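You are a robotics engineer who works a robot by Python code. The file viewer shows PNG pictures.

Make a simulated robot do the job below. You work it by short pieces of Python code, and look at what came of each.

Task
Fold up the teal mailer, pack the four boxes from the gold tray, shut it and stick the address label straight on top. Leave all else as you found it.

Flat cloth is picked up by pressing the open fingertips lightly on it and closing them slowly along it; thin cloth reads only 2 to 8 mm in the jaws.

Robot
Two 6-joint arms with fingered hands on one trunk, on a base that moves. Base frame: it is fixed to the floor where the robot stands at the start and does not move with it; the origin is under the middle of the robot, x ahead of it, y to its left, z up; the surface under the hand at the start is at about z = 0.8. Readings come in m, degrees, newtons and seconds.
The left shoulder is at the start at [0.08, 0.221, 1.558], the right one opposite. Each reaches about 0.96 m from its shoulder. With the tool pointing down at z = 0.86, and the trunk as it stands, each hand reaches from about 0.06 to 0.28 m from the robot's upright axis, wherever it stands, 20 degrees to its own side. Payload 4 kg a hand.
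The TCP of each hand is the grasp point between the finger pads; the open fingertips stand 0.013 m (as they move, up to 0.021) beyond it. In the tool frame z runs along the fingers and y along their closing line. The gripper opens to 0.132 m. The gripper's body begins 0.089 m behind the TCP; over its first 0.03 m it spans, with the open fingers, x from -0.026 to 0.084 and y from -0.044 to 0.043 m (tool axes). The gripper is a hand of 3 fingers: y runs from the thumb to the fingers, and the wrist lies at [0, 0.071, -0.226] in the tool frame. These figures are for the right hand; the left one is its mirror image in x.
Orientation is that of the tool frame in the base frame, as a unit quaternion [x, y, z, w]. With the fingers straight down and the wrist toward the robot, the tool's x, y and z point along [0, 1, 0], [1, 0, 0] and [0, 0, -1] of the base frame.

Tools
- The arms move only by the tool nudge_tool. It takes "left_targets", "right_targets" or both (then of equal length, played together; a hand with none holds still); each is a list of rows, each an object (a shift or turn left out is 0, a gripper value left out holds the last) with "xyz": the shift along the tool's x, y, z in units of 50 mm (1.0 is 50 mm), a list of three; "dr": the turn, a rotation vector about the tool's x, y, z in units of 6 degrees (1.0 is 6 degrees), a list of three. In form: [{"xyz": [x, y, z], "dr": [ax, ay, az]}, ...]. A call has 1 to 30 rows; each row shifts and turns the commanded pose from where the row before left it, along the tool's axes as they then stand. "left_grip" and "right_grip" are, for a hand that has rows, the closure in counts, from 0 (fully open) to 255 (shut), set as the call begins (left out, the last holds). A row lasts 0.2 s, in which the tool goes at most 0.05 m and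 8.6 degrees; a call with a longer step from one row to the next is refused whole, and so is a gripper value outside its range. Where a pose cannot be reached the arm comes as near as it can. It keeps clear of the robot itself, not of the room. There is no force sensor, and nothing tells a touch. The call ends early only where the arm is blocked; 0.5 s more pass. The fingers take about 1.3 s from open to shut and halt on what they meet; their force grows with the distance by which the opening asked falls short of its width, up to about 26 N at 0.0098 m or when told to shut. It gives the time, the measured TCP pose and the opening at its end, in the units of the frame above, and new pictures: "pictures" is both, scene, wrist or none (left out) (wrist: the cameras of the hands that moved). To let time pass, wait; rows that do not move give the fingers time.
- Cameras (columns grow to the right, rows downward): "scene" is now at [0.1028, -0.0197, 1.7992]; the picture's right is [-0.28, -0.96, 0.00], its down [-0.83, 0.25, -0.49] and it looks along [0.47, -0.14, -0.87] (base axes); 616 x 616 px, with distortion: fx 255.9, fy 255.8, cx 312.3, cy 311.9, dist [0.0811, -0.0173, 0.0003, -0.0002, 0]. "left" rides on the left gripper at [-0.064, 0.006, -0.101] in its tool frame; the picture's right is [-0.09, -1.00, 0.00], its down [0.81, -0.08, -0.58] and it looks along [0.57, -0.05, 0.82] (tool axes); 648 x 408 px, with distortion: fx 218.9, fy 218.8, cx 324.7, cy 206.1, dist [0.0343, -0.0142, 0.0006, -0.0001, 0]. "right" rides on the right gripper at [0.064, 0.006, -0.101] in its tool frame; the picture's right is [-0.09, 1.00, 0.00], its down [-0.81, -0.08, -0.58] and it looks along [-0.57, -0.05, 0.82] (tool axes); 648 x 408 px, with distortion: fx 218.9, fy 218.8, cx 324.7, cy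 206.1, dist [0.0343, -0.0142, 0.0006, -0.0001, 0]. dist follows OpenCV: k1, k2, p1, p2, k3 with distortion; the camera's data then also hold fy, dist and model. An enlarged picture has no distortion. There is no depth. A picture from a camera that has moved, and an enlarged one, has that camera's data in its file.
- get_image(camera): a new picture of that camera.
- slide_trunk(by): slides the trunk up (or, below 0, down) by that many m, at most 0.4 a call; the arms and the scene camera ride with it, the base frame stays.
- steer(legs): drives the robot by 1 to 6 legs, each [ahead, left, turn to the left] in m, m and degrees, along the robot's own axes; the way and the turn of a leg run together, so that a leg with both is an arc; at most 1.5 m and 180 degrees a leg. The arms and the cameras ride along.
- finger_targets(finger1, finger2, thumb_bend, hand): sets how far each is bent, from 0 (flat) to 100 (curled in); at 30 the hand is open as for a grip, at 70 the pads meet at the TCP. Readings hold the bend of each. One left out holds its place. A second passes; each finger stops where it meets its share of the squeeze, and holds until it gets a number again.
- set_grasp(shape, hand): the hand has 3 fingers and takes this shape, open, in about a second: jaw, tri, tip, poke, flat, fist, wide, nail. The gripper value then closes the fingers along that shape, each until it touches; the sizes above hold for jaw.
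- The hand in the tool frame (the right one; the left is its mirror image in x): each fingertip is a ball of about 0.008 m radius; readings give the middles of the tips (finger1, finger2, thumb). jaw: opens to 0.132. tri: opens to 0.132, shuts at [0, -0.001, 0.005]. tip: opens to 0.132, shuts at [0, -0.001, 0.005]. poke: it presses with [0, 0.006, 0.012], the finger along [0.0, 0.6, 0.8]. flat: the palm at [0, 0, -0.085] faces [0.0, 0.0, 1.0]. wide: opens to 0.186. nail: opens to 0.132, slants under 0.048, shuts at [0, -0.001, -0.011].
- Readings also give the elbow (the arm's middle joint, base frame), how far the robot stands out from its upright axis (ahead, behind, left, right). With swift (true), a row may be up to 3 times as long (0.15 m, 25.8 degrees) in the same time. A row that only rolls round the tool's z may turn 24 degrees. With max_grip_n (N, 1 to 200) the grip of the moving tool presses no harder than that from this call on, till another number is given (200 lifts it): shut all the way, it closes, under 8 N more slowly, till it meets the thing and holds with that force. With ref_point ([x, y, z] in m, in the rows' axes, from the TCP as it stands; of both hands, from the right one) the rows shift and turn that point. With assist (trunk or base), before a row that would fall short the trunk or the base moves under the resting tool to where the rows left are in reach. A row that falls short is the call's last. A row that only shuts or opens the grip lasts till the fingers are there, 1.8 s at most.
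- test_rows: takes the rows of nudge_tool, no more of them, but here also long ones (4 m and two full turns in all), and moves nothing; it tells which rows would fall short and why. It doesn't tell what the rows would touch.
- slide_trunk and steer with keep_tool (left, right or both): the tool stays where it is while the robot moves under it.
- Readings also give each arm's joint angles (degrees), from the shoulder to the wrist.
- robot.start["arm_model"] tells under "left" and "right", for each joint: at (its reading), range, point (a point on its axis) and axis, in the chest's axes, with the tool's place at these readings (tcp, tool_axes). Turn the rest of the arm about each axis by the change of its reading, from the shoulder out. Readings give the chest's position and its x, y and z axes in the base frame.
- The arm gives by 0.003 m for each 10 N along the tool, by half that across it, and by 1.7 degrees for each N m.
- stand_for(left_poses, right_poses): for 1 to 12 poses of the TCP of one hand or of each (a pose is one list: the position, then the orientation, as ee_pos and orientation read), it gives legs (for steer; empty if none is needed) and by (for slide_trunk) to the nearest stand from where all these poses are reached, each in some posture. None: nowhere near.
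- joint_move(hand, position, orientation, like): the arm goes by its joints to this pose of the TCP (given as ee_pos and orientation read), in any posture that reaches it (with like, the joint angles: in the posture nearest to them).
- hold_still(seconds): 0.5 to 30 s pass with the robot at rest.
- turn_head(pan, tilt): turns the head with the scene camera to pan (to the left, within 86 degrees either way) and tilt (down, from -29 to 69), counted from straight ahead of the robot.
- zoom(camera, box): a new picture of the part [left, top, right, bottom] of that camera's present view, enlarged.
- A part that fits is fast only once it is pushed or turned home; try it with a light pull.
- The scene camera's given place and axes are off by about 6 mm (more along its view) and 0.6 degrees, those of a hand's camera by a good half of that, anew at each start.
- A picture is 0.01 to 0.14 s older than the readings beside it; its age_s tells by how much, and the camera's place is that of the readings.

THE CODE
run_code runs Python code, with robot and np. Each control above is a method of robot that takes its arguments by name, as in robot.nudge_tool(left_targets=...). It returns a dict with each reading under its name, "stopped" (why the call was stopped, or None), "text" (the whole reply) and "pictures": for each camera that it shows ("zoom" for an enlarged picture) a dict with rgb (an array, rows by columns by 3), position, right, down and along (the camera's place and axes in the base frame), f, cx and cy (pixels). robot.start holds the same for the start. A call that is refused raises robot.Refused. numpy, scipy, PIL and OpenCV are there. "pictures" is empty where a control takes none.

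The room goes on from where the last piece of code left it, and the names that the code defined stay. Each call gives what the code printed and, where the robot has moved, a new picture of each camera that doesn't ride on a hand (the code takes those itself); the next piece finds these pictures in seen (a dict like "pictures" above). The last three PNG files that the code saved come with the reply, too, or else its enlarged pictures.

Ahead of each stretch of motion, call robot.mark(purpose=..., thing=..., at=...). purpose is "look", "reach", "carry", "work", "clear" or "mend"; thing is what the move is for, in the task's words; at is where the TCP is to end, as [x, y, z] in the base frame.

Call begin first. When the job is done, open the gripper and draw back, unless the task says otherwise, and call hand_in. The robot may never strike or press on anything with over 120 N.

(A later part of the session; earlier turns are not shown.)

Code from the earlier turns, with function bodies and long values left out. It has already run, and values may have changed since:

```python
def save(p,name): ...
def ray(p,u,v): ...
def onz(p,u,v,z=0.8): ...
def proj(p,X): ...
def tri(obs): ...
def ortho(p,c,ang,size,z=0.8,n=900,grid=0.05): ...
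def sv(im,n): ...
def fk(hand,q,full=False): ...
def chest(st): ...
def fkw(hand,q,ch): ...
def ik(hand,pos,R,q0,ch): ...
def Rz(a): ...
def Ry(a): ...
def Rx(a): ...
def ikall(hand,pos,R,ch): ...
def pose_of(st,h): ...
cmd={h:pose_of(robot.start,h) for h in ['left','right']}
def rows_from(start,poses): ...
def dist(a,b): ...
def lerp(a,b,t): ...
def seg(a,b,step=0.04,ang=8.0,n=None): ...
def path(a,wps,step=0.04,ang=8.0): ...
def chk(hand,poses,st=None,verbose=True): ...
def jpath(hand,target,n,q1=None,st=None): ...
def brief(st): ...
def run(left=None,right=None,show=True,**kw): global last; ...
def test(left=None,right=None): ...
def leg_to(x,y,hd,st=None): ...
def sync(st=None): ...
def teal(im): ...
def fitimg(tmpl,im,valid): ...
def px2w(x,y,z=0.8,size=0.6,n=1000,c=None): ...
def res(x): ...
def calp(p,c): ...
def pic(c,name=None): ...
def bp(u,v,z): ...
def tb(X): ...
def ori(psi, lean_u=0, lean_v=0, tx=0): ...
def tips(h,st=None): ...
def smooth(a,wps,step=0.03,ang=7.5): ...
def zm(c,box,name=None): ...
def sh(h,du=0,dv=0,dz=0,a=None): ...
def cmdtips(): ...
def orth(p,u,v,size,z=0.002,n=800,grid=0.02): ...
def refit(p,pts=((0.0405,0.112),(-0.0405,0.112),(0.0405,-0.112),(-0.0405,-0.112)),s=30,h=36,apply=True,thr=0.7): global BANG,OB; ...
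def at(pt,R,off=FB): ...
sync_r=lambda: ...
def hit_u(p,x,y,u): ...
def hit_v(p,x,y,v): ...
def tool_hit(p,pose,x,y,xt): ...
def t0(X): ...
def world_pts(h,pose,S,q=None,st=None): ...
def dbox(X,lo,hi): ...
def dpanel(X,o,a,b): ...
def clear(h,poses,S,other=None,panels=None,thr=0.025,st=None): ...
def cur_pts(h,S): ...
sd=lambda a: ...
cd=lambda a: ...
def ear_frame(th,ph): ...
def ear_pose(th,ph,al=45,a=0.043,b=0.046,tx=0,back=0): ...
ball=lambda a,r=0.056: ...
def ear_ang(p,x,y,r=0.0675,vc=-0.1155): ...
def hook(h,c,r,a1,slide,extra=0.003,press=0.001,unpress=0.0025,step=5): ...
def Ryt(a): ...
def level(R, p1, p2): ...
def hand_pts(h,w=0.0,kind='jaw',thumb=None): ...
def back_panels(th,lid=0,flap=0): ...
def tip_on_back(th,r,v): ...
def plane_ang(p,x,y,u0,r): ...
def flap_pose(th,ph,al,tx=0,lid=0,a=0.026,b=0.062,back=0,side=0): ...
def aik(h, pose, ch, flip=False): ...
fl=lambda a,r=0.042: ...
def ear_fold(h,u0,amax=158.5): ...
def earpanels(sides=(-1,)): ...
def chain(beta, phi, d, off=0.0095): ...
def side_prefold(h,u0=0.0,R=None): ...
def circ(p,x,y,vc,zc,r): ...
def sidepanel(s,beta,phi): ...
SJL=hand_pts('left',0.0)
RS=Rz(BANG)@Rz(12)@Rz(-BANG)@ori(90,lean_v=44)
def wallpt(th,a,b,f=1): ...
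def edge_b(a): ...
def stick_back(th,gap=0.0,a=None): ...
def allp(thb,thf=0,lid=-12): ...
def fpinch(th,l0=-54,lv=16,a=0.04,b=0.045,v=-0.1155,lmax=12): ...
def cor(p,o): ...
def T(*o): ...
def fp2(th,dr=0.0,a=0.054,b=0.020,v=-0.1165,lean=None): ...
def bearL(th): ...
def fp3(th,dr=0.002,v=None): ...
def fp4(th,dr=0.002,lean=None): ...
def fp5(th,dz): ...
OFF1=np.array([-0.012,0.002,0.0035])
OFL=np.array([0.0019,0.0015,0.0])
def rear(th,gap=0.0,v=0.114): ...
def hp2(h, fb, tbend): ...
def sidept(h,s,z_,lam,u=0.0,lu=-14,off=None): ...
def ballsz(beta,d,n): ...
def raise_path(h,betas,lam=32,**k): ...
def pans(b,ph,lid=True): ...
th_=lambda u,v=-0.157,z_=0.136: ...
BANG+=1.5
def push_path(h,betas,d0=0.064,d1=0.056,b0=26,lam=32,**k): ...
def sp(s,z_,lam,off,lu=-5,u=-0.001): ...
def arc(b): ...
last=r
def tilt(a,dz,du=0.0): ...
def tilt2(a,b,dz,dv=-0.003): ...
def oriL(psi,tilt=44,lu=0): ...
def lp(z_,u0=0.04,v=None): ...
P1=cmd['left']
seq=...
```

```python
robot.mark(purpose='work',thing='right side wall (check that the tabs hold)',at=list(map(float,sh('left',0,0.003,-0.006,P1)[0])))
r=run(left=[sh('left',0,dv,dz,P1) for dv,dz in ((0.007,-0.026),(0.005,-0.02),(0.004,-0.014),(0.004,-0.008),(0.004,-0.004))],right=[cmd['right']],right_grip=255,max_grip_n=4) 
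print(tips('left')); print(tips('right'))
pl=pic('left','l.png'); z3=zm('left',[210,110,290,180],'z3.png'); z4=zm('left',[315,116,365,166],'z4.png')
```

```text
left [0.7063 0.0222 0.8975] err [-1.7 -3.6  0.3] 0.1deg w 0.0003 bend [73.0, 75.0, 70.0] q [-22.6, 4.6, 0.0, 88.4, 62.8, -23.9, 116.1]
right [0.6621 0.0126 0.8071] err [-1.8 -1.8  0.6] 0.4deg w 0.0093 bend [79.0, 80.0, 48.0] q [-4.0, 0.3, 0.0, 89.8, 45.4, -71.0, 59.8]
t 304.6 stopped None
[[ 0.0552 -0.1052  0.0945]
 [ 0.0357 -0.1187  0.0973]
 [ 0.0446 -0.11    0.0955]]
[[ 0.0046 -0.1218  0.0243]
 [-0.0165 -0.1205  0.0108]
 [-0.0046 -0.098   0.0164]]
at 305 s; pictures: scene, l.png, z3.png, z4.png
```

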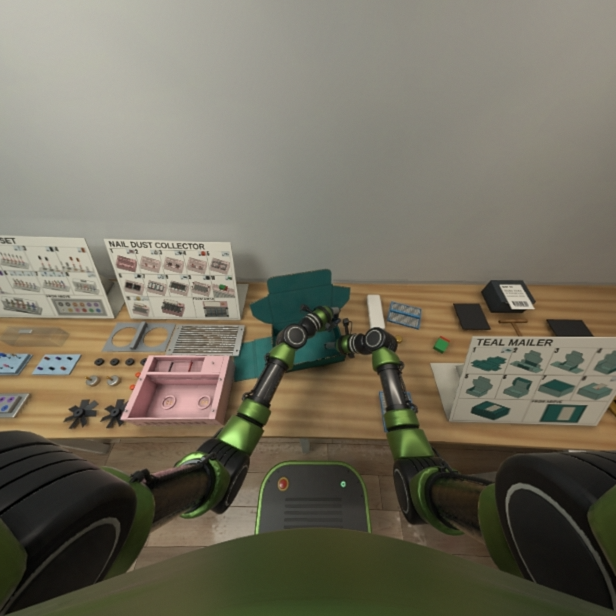

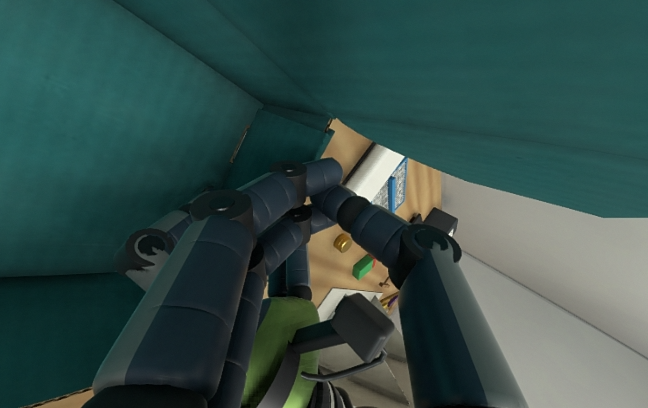

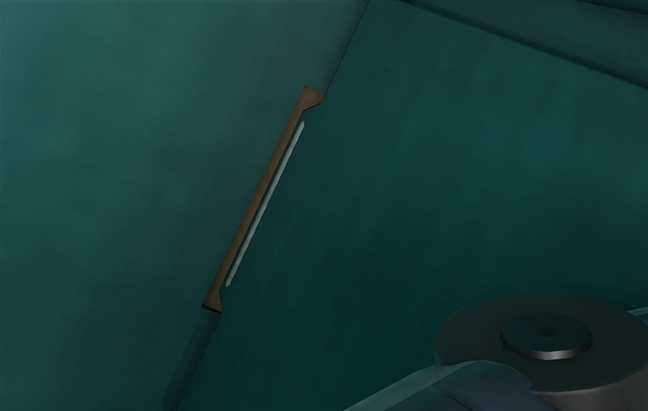

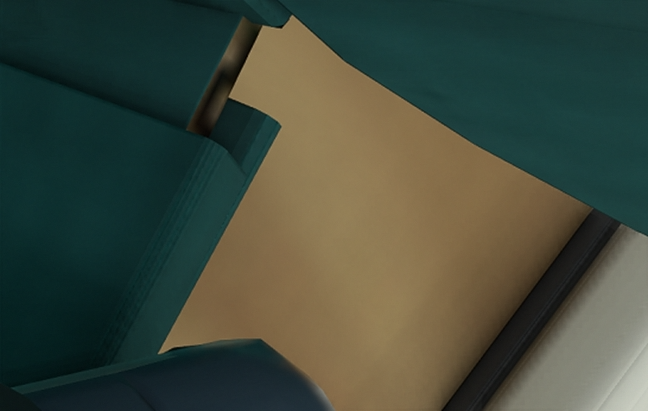

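```python
OB=bp(0.0035,0.004,0); BANG-=3.0
print('RS psi',np.degrees(np.arctan2(*(Rz(-BANG)@RS)[[1,0],1])))
RS2=oriL(92,44)
def vp(u,z_,v=0.113,R=None): return cor(at((u,v,z_),RS2 if R is None else R,OFF1),OFL)
hov=vp(0.02,0.098)
m1=(bp(0.0,0.0,0.118),lerp(cmd['left'],hov,0.45)[1])
Lp=[sh('left',0,0.002,0.008)]; Lp+=path(Lp[-1],[m1,vp(0.015,0.112,0.10),hov],0.032,6)
clear('left',Lp,SJL,other=cur_pts('right',hp2('right',78,50)),panels={k:v for k,v in back_panels(84,0,3).items() if 'ear' not in k})
robot.mark(purpose='mend',thing='left ears of the teal mailer (walls upright)',at=list(map(float,hov[0])))
r=run(left=Lp); print(tips('left'))
pl=pic('left','l.png'); z=zm('scene',[220,250,390,420],'z.png'); z2=zm('scene',[255,320,305,370],'z2.png')
```

```text
RS psi 96.85678296056435
left n 10 worst 0.0000 min [-22.  -3.  86.  62. -93.  92.] max [ 16.   6. 100.  84. -25. 118.] end [ 16.   6.  86.  84. -93.  92.]
  clear (m,row,sphere): {'lid': (0.0186, 0, 33), 'flapL': (0.0122, 8, 33)} max joint step [5. 3. 4. 6. 9. 6.]
left [0.7084 0.2483 0.9038] err [-1.7 -3.   1.9] 0.1deg w 0.0003 bend [73.0, 75.0, 70.0] q [15.9, 5.2, 0.0, 87.4, 84.3, -93.1, 92.2]
right [0.6624 0.0112 0.8063] err [-1.5 -3.2 -0.2] 0.5deg w 0.0106 bend [79.0, 80.0, 48.0] q [-3.9, 0.3, 0.0, 89.7, 45.5, -71.1, 59.7]
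t 307.7 stopped None
[[ 0.0203  0.1103  0.1   ]
 [-0.0035  0.1079  0.1037]
 [ 0.0086  0.1109  0.1018]]
at 308 s; pictures: scene, l.png, z.png, z2.png
```

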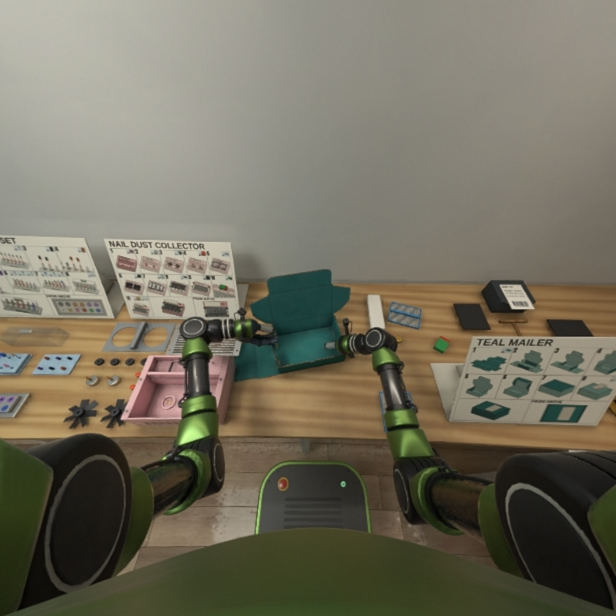

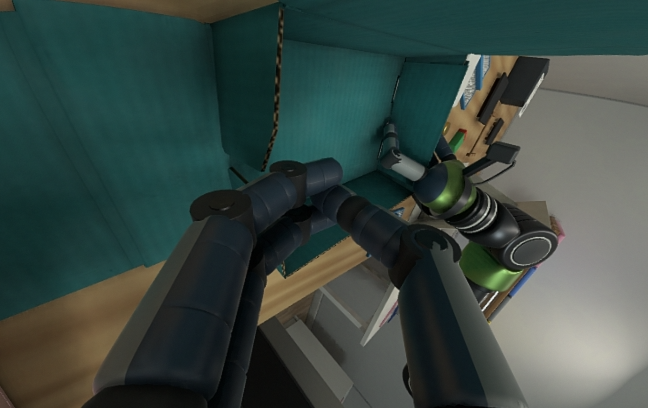

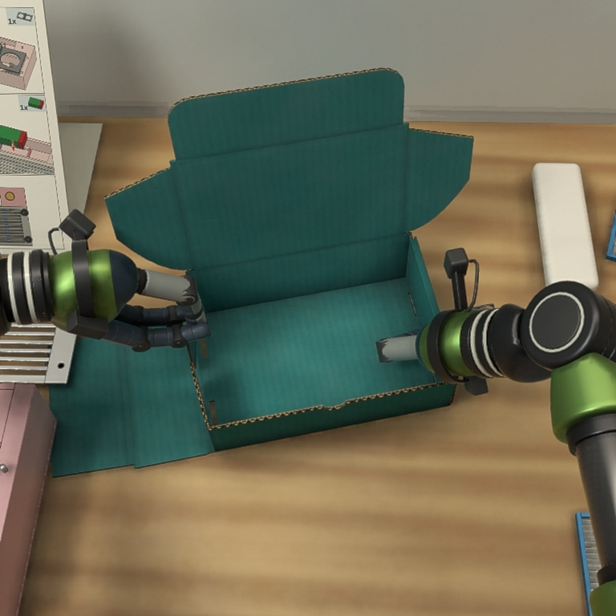

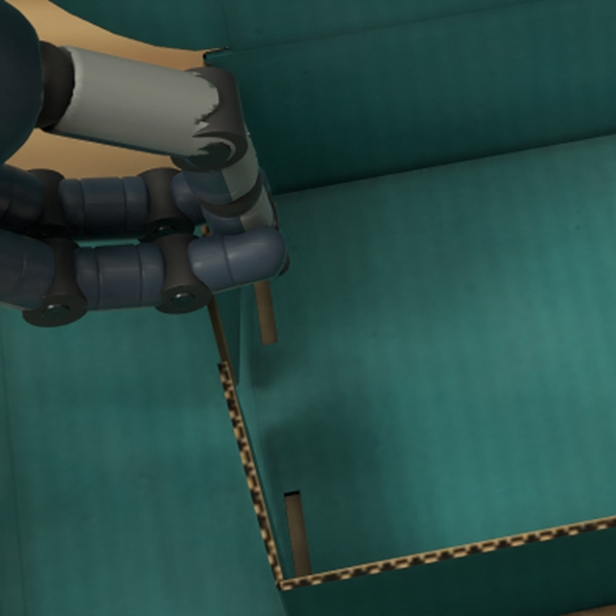

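```python
ps=pic('scene','s.png'); pl=pic('left','l.png'); pr=pic('right','r.png')
```

```text
at 311 s; pictures: s.png, l.png, r.png
```

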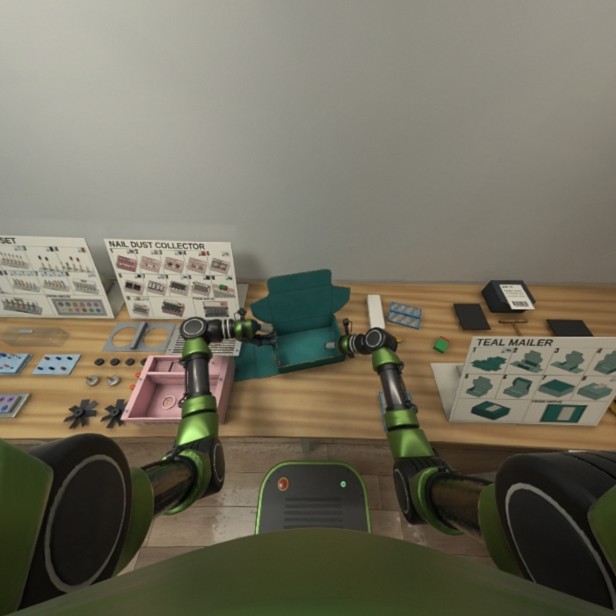

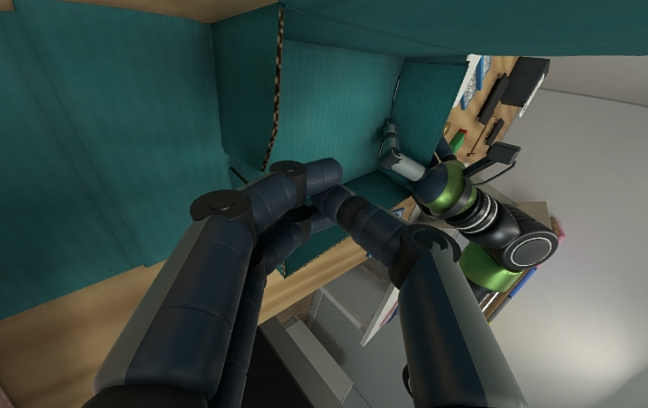

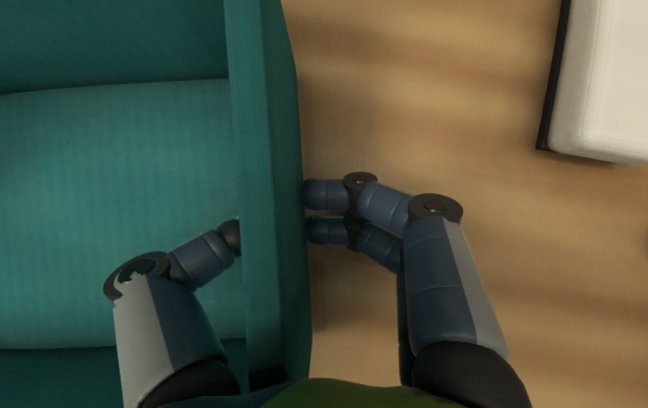

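```python
z=zm('scene',[230,255,370,395],'z.png')
z2=zm('left',[200,0,480,200],'z2.png')
print(OB,BANG)
print(last.keys())
print(last['text'])
print('L',[np.round(t,4) for t in tips('left')] )
print('R',[np.round(t,4) for t in tips('right')] )
```

```text
[0.6803 0.1394 0.8   ] -10.174491574733503
dict_keys(['stopped', 'text', 'time', 'left_ee_pos', 'left_orientation', 'left_grip_width', 'left_shape', 'left_bend', 'left_fingertips', 'left_joint angles', 'left_elbow', 'right_ee_pos', 'right_orientation', 'right_grip_width', 'right_shape', 'right_bend', 'right_fingertips', 'right_joint angles', 'right_elbow', "left joints allow a turn about the tool's z of", 'trunk travel left (down, up)', 'robot x, y, heading', 'stands out', 'chest position', 'chest axes', 'head pan, tilt', 'pictures'])
time: 307.7
left_ee_pos: [0.7084, 0.2483, 0.9038]
left_orientation: [0.066, 0.925, -0.374, -0.026]
left_grip_width: 0.0003
left_shape: jaw
left_bend: [73.0, 75.0, 70.0]
left_fingertips: [[-0.0118, 0.001, 0.0043], [0.0121, -0.0027, 0.0027], [-0.0001, 0.0005, 0.0023]]
left_joint angles: [15.9, 5.2, 0.0, 87.4, 84.3, -93.1, 92.2]
left_elbow: [0.3929, 0.4869, 1.0389]
right_ee_pos: [0.6624, 0.0112, 0.8063]
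right_orientation: [0.955, -0.063, 0.288, 0.041]
right_grip_width: 0.0106
right_shape: nail
right_bend: [79.0, 80.0, 48.0]
right_fingertips: [[0.0123, -0.003, -0.013], [-0.0127, -0.0031, -0.0131], [-0.0003, -0.0268, -0.0128]]
right_joint angles: [-3.9, 0.3, 0.0, 89.7, 45.5, -71.1, 59.7]
right_elbow: [0.1998, 0.0671, 1.0349]
left joints allow a turn about the tool's z of: [30.0, -70.0]
trunk travel left (down, up): [-0.663, 0.177]
robot x, y, heading: [0.1693, 0.3167, -21.1]
stands out: [0.597, 0.29, 0.385, 0.297]
chest position: [0.1704, 0.3157, 1.4097]
chest axes: [[0.9327, -0.3608, -0.002], [0.3608, 0.9327, -0.0001], [0.0019, -0.0006, 1.0]]
head pan, tilt: [0.1, 55.1]
L [array([0.0203, 0.1103, 0.1   ]), array([-0.0035,  0.1079,  0.1037]), array([0.0086, 0.1109, 0.1018])]
R [array([ 0.0079, -0.1255,  0.0238]), array([-0.0129, -0.1267,  0.01  ]), array([-0.0032, -0.1024,  0.0156])]
at 313 s; pictures: z.png, z2.png
```

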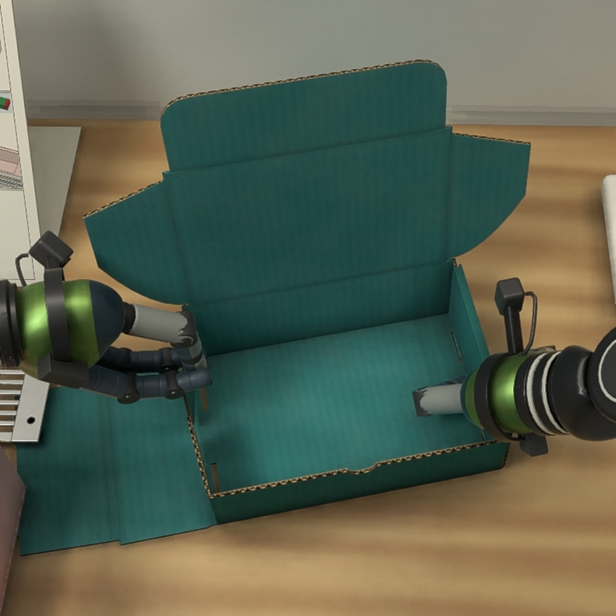

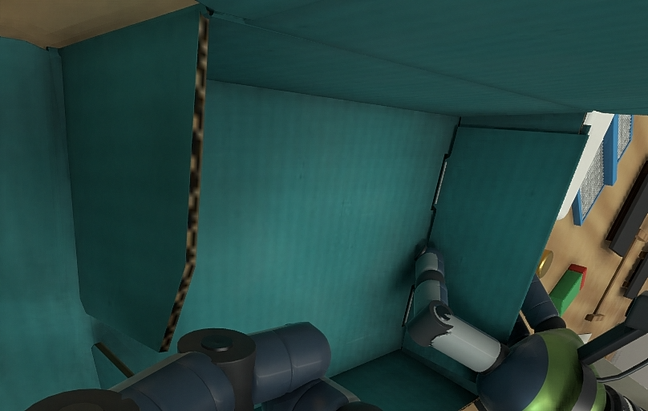

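```python
z=zm('left',[360,45,450,135],'z.png')
z2=zm('left',[430,40,500,110],'z2.png')
z3=zm('scene',[315,305,355,365],'z3.png')
```

```text
at 316 s; pictures: z.png, z2.png, z3.png
```

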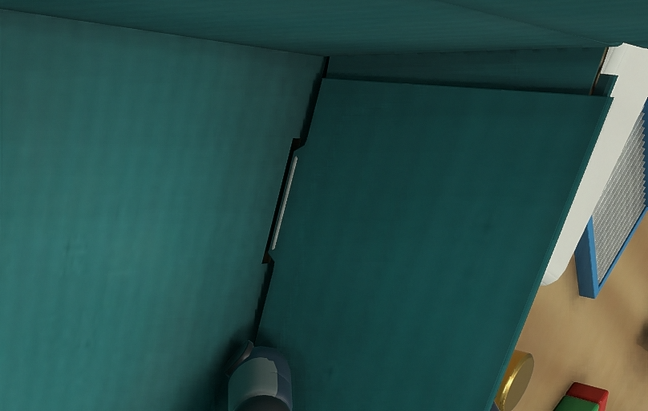

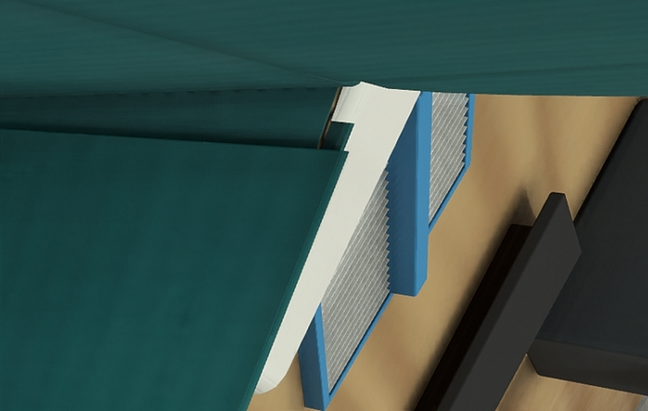

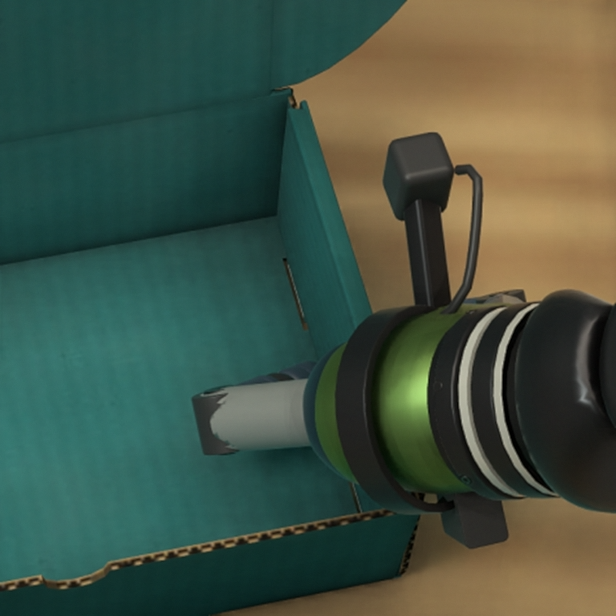

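```python
P=vp(0.019,0.0775,v=0.119)
print(P)
robot.mark(purpose='work',thing='teal mailer front and back walls (press upright by their left ears)',at=list(map(float,P[0])))
r=run(left=path(cmd['left'],[vp(0.0195,0.088,v=0.119),P],step=0.012))
print('L',[np.round(t,4) for t in tips('left')] )
pl=pic('left','l.png'); z=zm('left',[180,0,420,300],'z.png'); z2=zm('scene',[250,285,360,385],'z2.png')
```

```text
(array([0.7102, 0.2574, 0.8814]), array([[-0.9898,  0.1023, -0.0988],
       [ 0.1422,  0.712 , -0.6876],
       [ 0.    , -0.6947, -0.7193]]))
left [0.709  0.2549 0.883 ] err [-1.2 -2.5  1.6] 0.2deg w 0.0003 bend [73.0, 75.0, 70.0] q [16.8, 5.5, 0.0, 83.5, 84.1, -93.6, 88.5]
right [0.6625 0.0113 0.8064] err [-1.4 -3.1 -0.1] 0.5deg w 0.0103 bend [79.0, 80.0, 48.0] q [-3.9, 0.3, 0.0, 89.7, 45.5, -71.0, 59.7]
t 316.7 stopped None
L [array([0.0197, 0.1169, 0.0792]), array([-0.0041,  0.1145,  0.0829]), array([0.008 , 0.1175, 0.081 ])]
at 317 s; pictures: scene, l.png, z.png, z2.png
```

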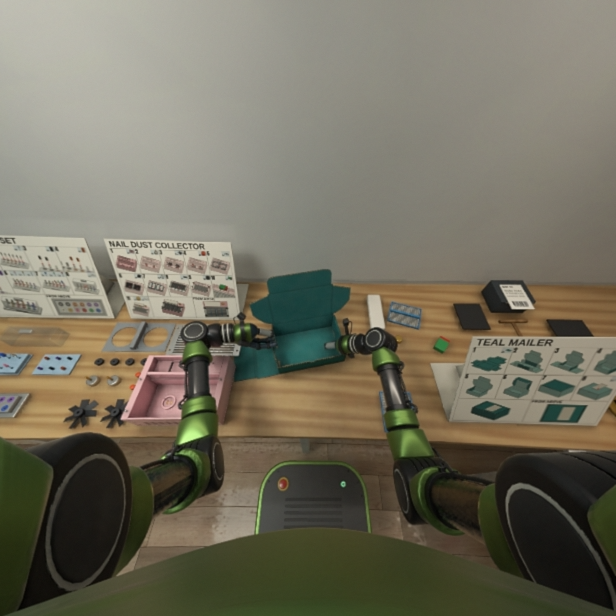

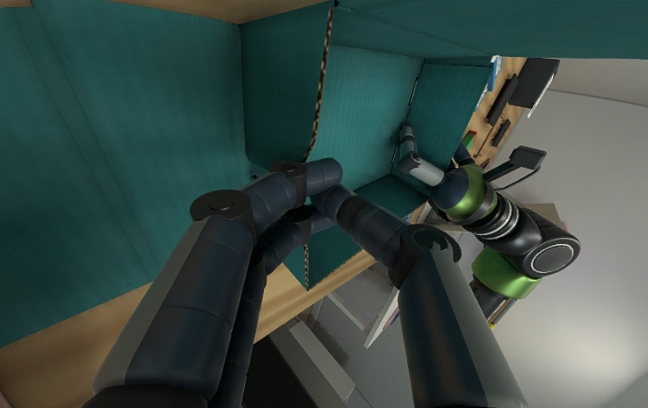

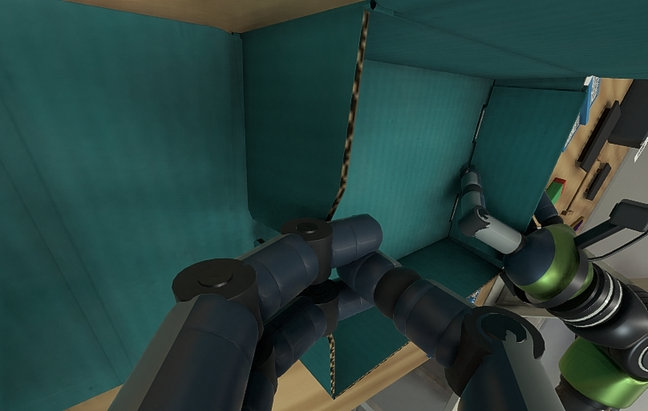

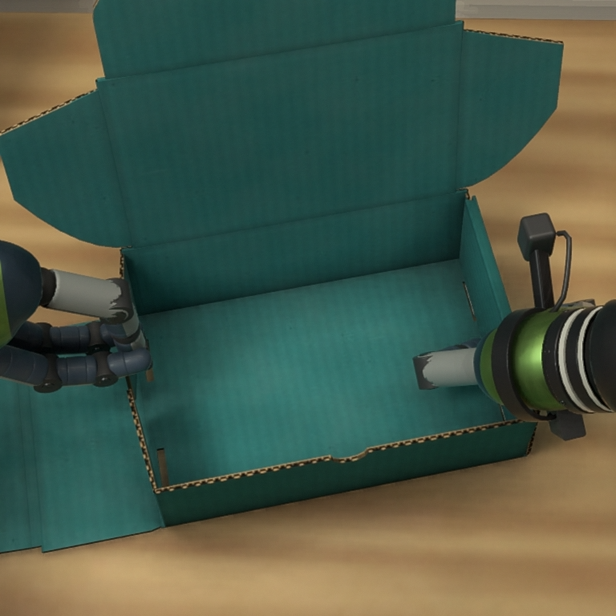

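```python
zA=z2; plA=pl
r=run(left=path(cmd['left'],[vp(0.0185,0.074,v=0.1205),vp(0.015,0.0705,v=0.1205)],step=0.002))
print('L',[np.round(t,4) for t in tips('left')] )
pl=pic('left','l.png'); z=zm('left',[180,0,420,300],'z.png'); z2=zm('scene',[250,285,360,385],'z2.png')
```

```text
left [0.7047 0.2571 0.8768] err [-1.8 -2.5  2.4] 0.1deg w 0.0003 bend [74.0, 75.0, 70.0] q [17.0, 5.0, 0.0, 83.0, 84.0, -93.7, 87.4]
right [0.6624 0.0113 0.8064] err [-1.5 -3.1 -0.1] 0.4deg w 0.0103 bend [79.0, 80.0, 48.0] q [-3.9, 0.3, 0.0, 89.6, 45.5, -71.0, 59.7]
t 320.8 stopped None
L [array([0.015 , 0.1179, 0.0754]), array([-0.0091,  0.1163,  0.0769]), array([0.0034, 0.1189, 0.0748])]
at 321 s; pictures: scene, l.png, z.png, z2.png
```

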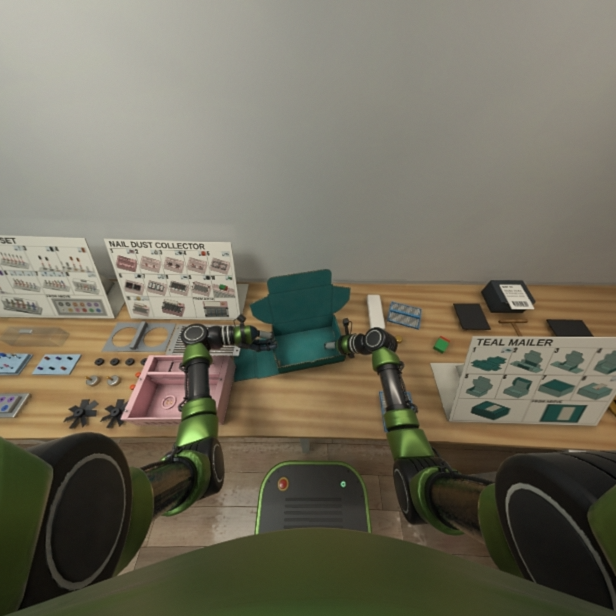

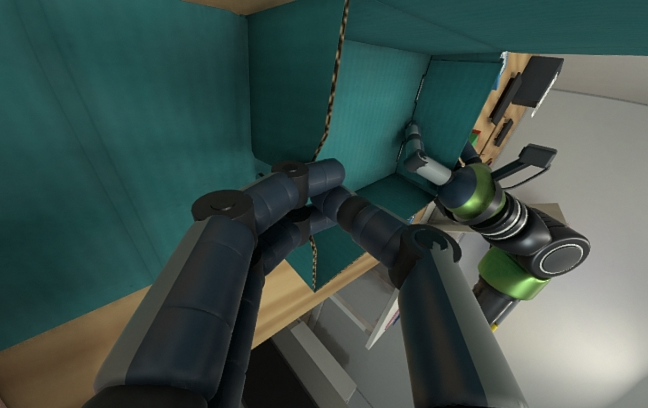

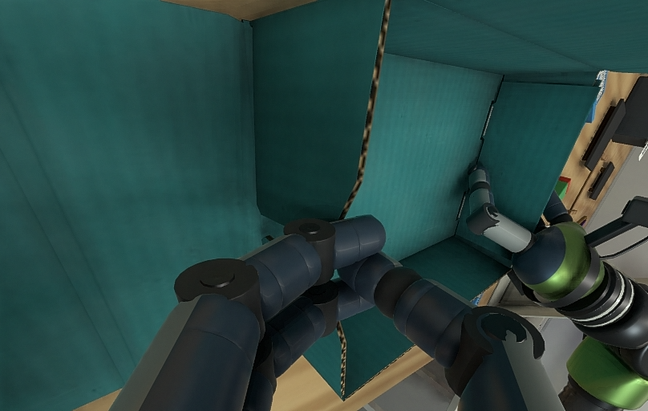

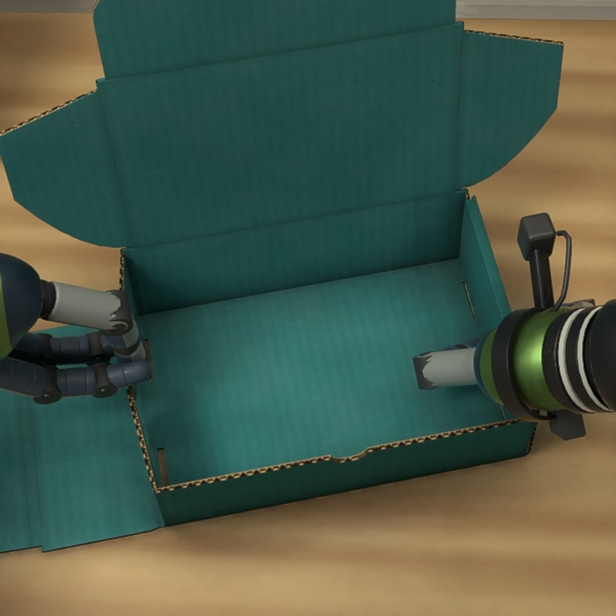

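```python
r=run(left=path(cmd['left'],[vp(0.011,0.066,v=0.1205)],step=0.002))
print('L',[np.round(t,4) for t in tips('left')], last['left_fingertips'] )
pl=pic('left','l.png'); z=zm('left',[180,0,420,300],'z.png'); z2=zm('scene',[250,285,360,385],'z2.png')
```

```text
left [0.701  0.2578 0.8732] err [-1.6 -2.5  3.3] 0.1deg w 0.0003 bend [74.0, 75.0, 70.0] q [17.1, 4.5, 0.0, 83.1, 83.9, -93.7, 86.9]
right [0.6624 0.0113 0.8065] err [-1.5 -3.1  0. ] 0.4deg w 0.0103 bend [79.0, 80.0, 48.0] q [-4.0, 0.3, 0.0, 89.6, 45.4, -71.0, 59.7]
t 324.6 stopped None
L [array([0.0112, 0.1179, 0.0718]), array([-0.0128,  0.1163,  0.0733]), array([-0.0004,  0.1189,  0.0712])] [[-0.0117, -0.0009, 0.0029], [0.0124, -0.0026, 0.0023], [-0.0001, 0.0005, 0.0023]]
at 325 s; pictures: scene, l.png, z.png, z2.png
```

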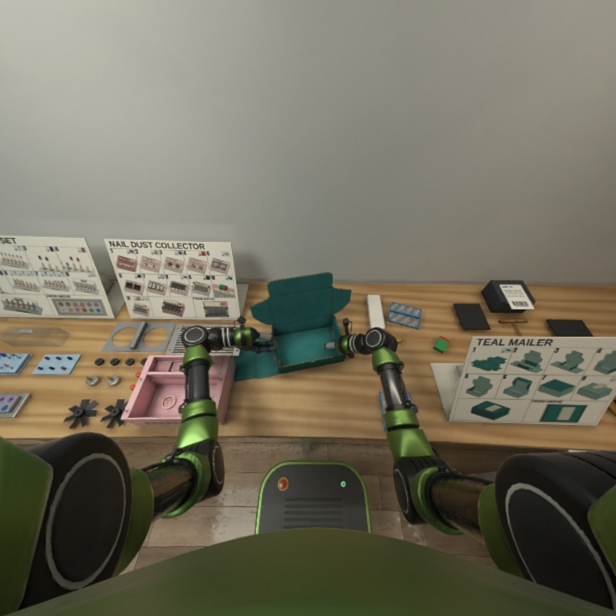

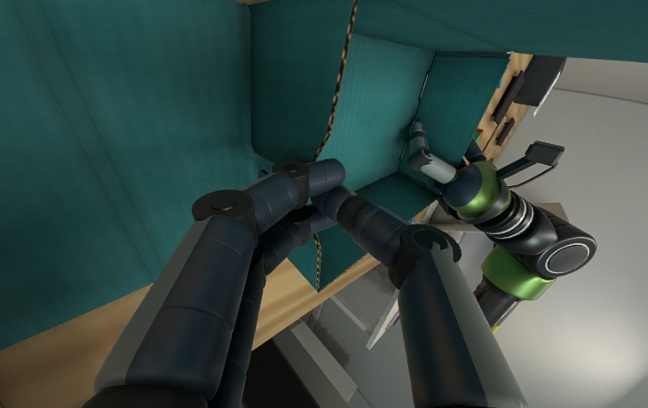

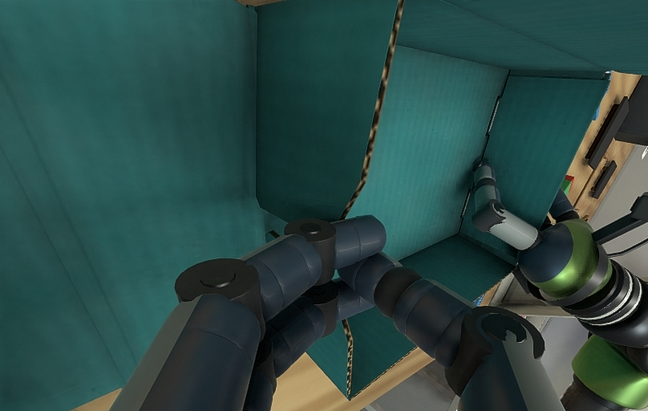

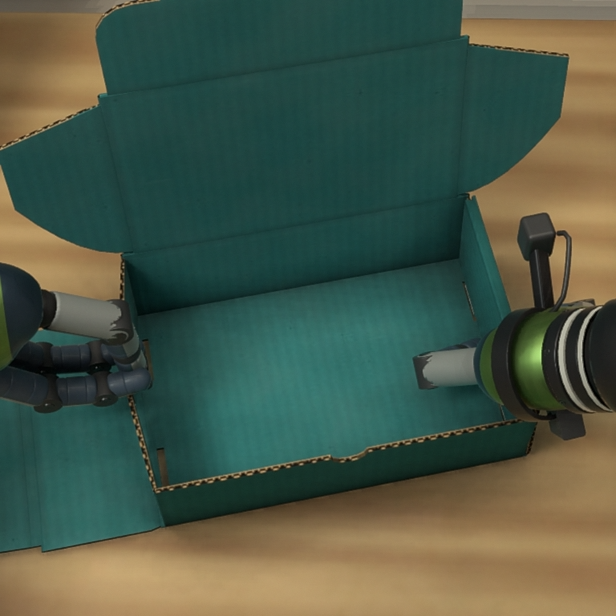

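```python
from scipy.spatial.transform import Rotation as Rot
def axv(): return bp(0,1,0)-bp(0,0,0)
def axu(): return bp(1,0,0)-bp(0,0,0)
def rollv(R,a): return Rot.from_rotvec(np.radians(a)*axv()).as_matrix()@R
for a in (8,-8):
    P=vp(0.008,0.064,v=0.1205,R=rollv(RS2,a))
    print(a,[np.round(tb(P[0]+P[1]@np.array(t)),4) for t in last['left_fingertips']])
```

```text
8 [array([0.0097, 0.1206, 0.0665]), array([-0.0139,  0.119 ,  0.0714]), array([-0.0019,  0.1217,  0.0675])]
-8 [array([0.009 , 0.1206, 0.0664]), array([-0.015 ,  0.119 ,  0.0646]), array([-0.0024,  0.1217,  0.0642])]
at 325 s; pictures: none, as the robot has not moved
```

```python
r=run(left=path(cmd['left'],[vp(0.0075,0.0635,v=0.1205,R=rollv(RS2,6))],step=0.002,ang=2))
print('L',[np.round(t,4) for t in tips('left')], last['left_fingertips'] )
pl=pic('left','l.png'); z=zm('left',[180,0,420,300],'z.png'); z2=zm('scene',[250,285,360,385],'z2.png')
```

```text
left [0.6982 0.2594 0.8727] err [-1.4 -1.4  4.1] 0.5deg w 0.0003 bend [74.0, 75.0, 70.0] q [17.0, 5.8, 0.0, 81.4, 83.6, -94.1, 92.2]
right [0.6624 0.0113 0.8064] err [-1.5 -3.1 -0.1] 0.4deg w 0.0103 bend [79.0, 80.0, 48.0] q [-4.0, 0.3, 0.0, 89.7, 45.4, -71.0, 59.7]
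t 328.1 stopped None
L [array([0.008 , 0.119 , 0.0701]), array([-0.0158,  0.1173,  0.074 ]), array([-0.0036,  0.12  ,  0.0707])] [[-0.0117, -0.0009, 0.0029], [0.0124, -0.0026, 0.0023], [-0.0001, 0.0005, 0.0023]]
at 329 s; pictures: scene, l.png, z.png, z2.png
```

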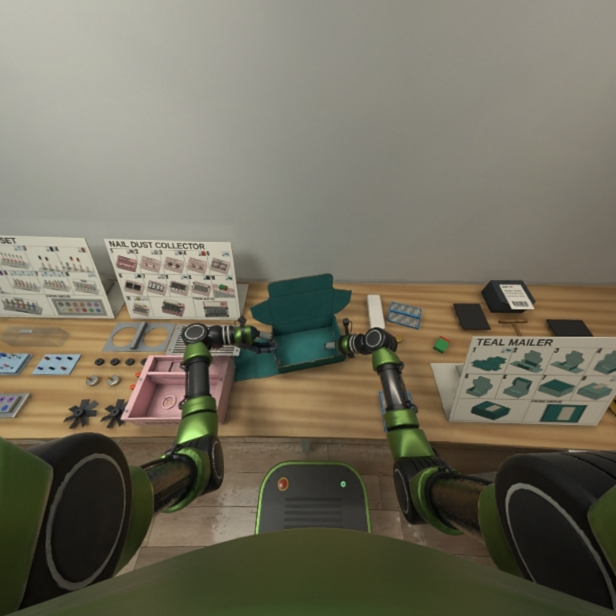

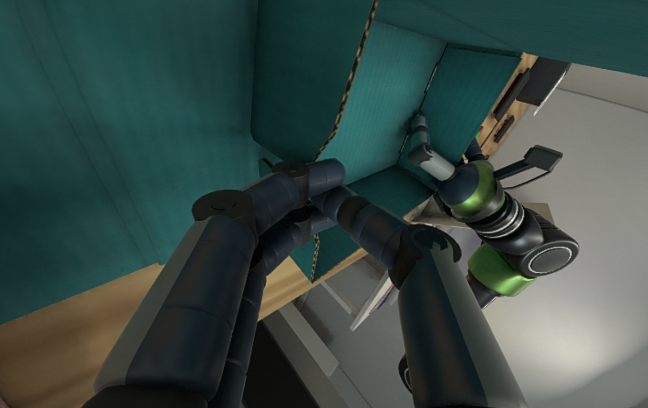

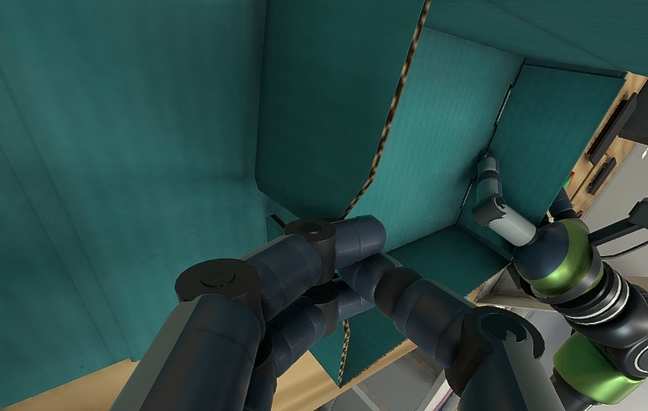

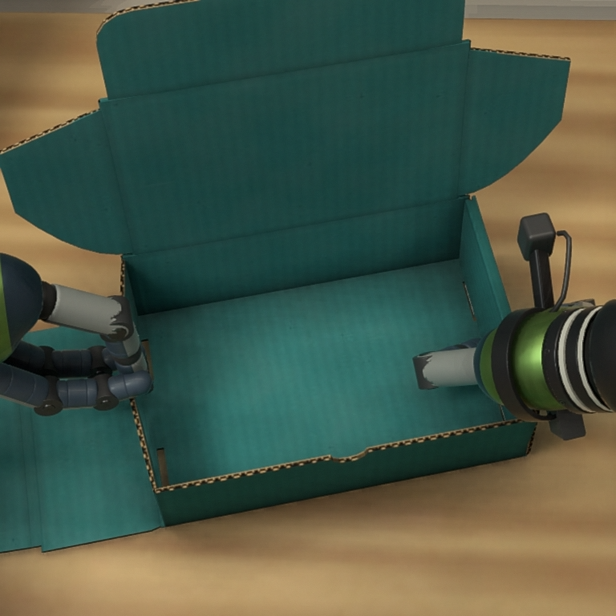

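```python
def px(p,X): 
    return np.round(proj(p,X),1)
for d in (0,2,4,6,8):
    a=np.radians(d); h=0.0735
    print(d,'backL',px(z2,bp(0.0765+h*np.sin(a),0.1155,0.00125+h*np.cos(a))),'backR',px(z2,bp(0.0765+h*np.sin(a),-0.1155,0.00125+h*np.cos(a))),
      'frontL',px(z2,bp(-0.0765-h*np.sin(a),0.1155,0.00125+h*np.cos(a))),'frontR',px(z2,bp(-0.0765-h*np.sin(a),-0.1155,0.00125+h*np.cos(a))),
      'lidL',px(z2,bp(0.0765+h*np.sin(a)+0.15*np.sin(a+0.087),0.11,0.00125+h*np.cos(a)+0.15*np.cos(a+0.087))))
print('base', px(z2,bp(0.0755,0.1145,0.0025)),px(z2,bp(0.0755,-0.111,0.0025)),px(z2,bp(-0.078,0.1175,0.0)),px(z2,bp(-0.078,-0.1185,0.0)))
z3=zm('scene',[325,310,350,335],'z3.png'); z4=zm('left',[400,30,540,130],'z4.png')
```

```text
0 backL [[124.3 256.5]] backR [[473.9 199.6]] frontL [[151.3 475.8]] frontR [[534.9 406.8]] lidL [[97.4 95.4]]
2 backL [[123.9 253.2]] backR [[472.9 196.5]] frontL [[151.8 479.8]] frontR [[536.  410.7]] lidL [[96.3 85.4]]
4 backL [[123.6 250. ]] backR [[472.  193.4]] frontL [[152.4 484. ]] frontR [[537.1 414.6]] lidL [[95.3 75.9]]
6 backL [[123.2 246.9]] backR [[471.1 190.5]] frontL [[152.9 488.2]] frontR [[538.2 418.6]] lidL [[94.4 66.9]]
8 backL [[122.9 243.9]] backR [[470.1 187.7]] frontL [[153.5 492.5]] frontR [[539.3 422.7]] lidL [[93.5 58.3]]
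base [[139.6 313.4]] [[460.8 259.6]] [[162.  526.8]] [[527.8 459.6]]
at 331 s; pictures: z3.png, z4.png
```

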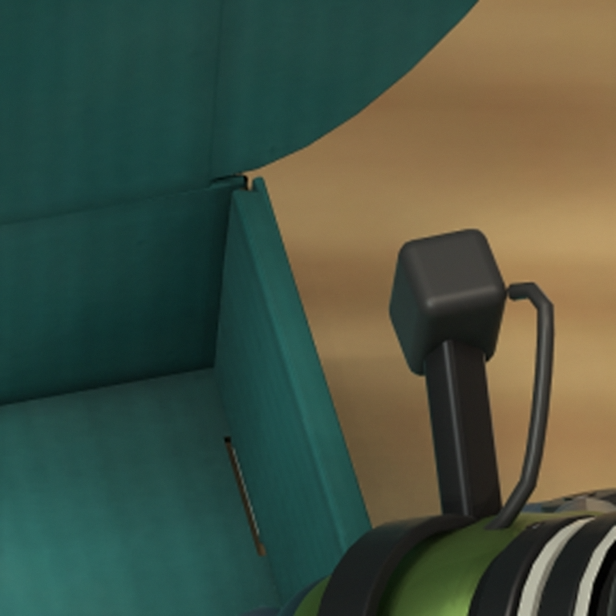

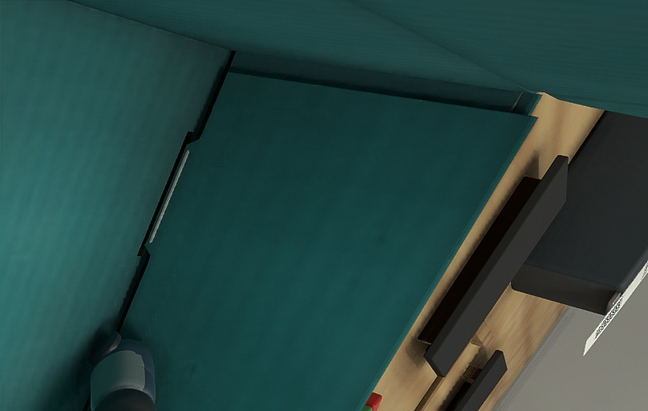

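```python
r=run(right=[cmd['right']]*3,right_grip=255,max_grip_n=200)
r=run(left=path(cmd['left'],[vp(0.0095,0.069,v=0.1205,R=rollv(RS2,0))],step=0.002,ang=2))
print('L',[np.round(t,4) for t in tips('left')], last['left_fingertips'] )
pl=pic('left','l.png'); z=zm('left',[180,0,420,300],'z.png'); z2=zm('scene',[250,285,360,385],'z2.png')
```

```text
left [0.6981 0.2595 0.8727] err [-1.5 -1.3  4.1] 0.6deg w 0.0003 bend [74.0, 75.0, 70.0] q [17.0, 5.8, 0.0, 81.4, 83.6, -94.1, 92.3]
right [0.6626 0.0115 0.8062] err [-1.3 -2.9 -0.3] 0.5deg w 0.0089 bend [80.0, 80.0, 48.0] q [-4.0, 0.3, 0.0, 89.6, 45.4, -70.9, 59.8]
t 333.7 stopped None
left [0.6997 0.2596 0.8744] err [-1.4 -0.9  1.5] 0.3deg w 0.0003 bend [73.0, 75.0, 70.0] q [17.2, 4.3, 0.0, 83.6, 84.0, -93.8, 87.4]
right [0.6627 0.0114 0.8062] err [-1.2 -3.  -0.3] 0.4deg w 0.0089 bend [80.0, 80.0, 48.0] q [-4.0, 0.3, 0.0, 89.7, 45.3, -70.8, 59.9]
t 334.7 stopped None
L [array([0.01  , 0.1208, 0.0703]), array([-0.0145,  0.1171,  0.0739]), array([-0.002 ,  0.1205,  0.0724])] [[-0.0121, 0.0018, 0.0039], [0.0125, -0.0026, 0.0032], [-0.0001, 0.0005, 0.0023]]
at 335 s; pictures: scene, l.png, z.png, z2.png
```

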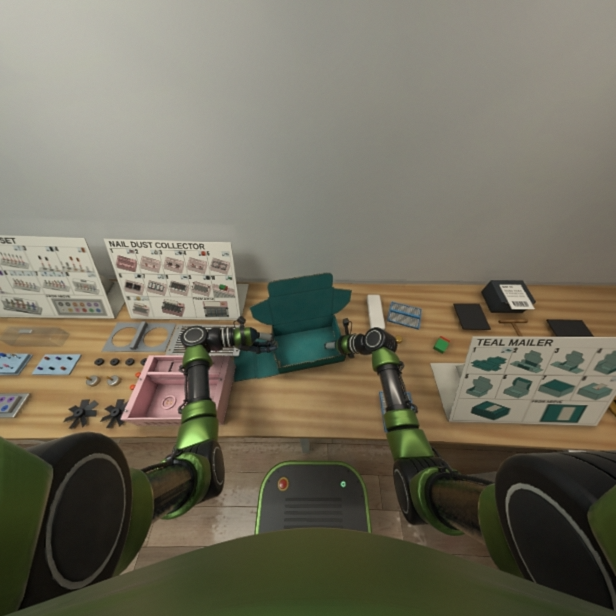

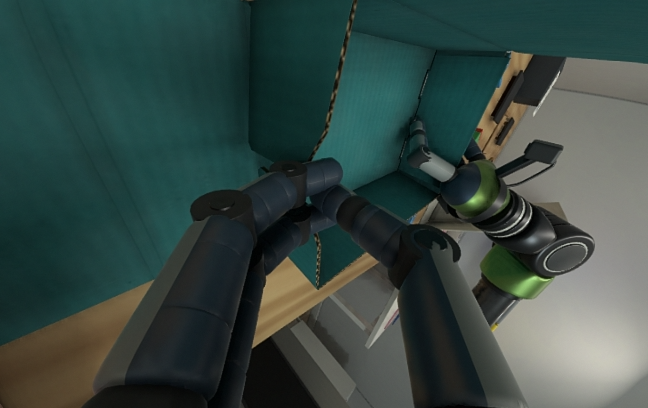

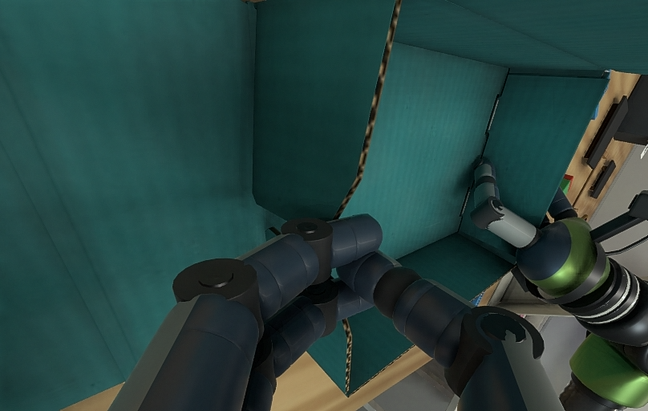

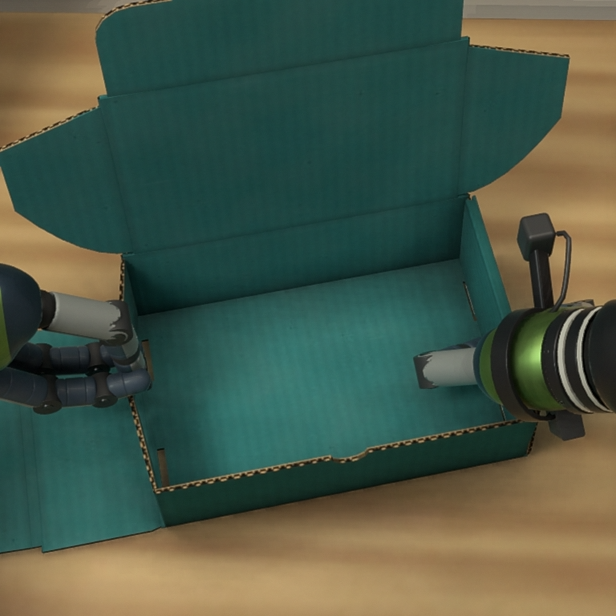

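```python
FTP=np.array([0.0125,-0.0026,0.0032])
def fp(u,z_,v=0.1185,R=None):
    return cor(at(bp(u,v,z_),R,FTP),OFL)
P=fp(-0.0145,0.0724,R=RS2); print(P[0],cmd['left'][0])
Rm=rollv(RS2,-6)
r=run(left=path(cmd['left'],[fp(-0.016,0.0715,R=Rm),fp(-0.015,0.068,R=Rm)],step=0.002,ang=2))
print('L',[np.round(t,4) for t in tips('left')], last['left_fingertips'] )
pl=pic('left','l.png'); z=zm('left',[180,0,420,300],'z.png'); z2=zm('scene',[250,285,360,385],'z2.png')
```

```text
[1.417  0.2764 1.6729] [0.7011 0.2605 0.8729]
left [1.0274 0.2692 1.2741] err [-389.    -7.4 -395.7] 2.2deg w 0.0003 bend [73.0, 75.0, 70.0] q [19.7, 85.5, 0.0, 6.8, 84.1, -95.9, 87.5]
right [0.6626 0.0117 0.8061] err [-1.3 -2.7 -0.4] 0.5deg w 0.0089 bend [80.0, 80.0, 48.0] q [-4.0, 0.1, 0.0, 90.6, 45.3, -71.4, 60.3]
t 401.2 stopped None
L [array([0.3311, 0.1882, 0.4709]), array([0.3065, 0.1844, 0.4728]), array([0.319 , 0.1878, 0.4721])] [[-0.0121, 0.0018, 0.0039], [0.0125, -0.0026, 0.0032], [-0.0001, 0.0005, 0.0023]]
at 402 s; pictures: scene, l.png, z.png, z2.png
```

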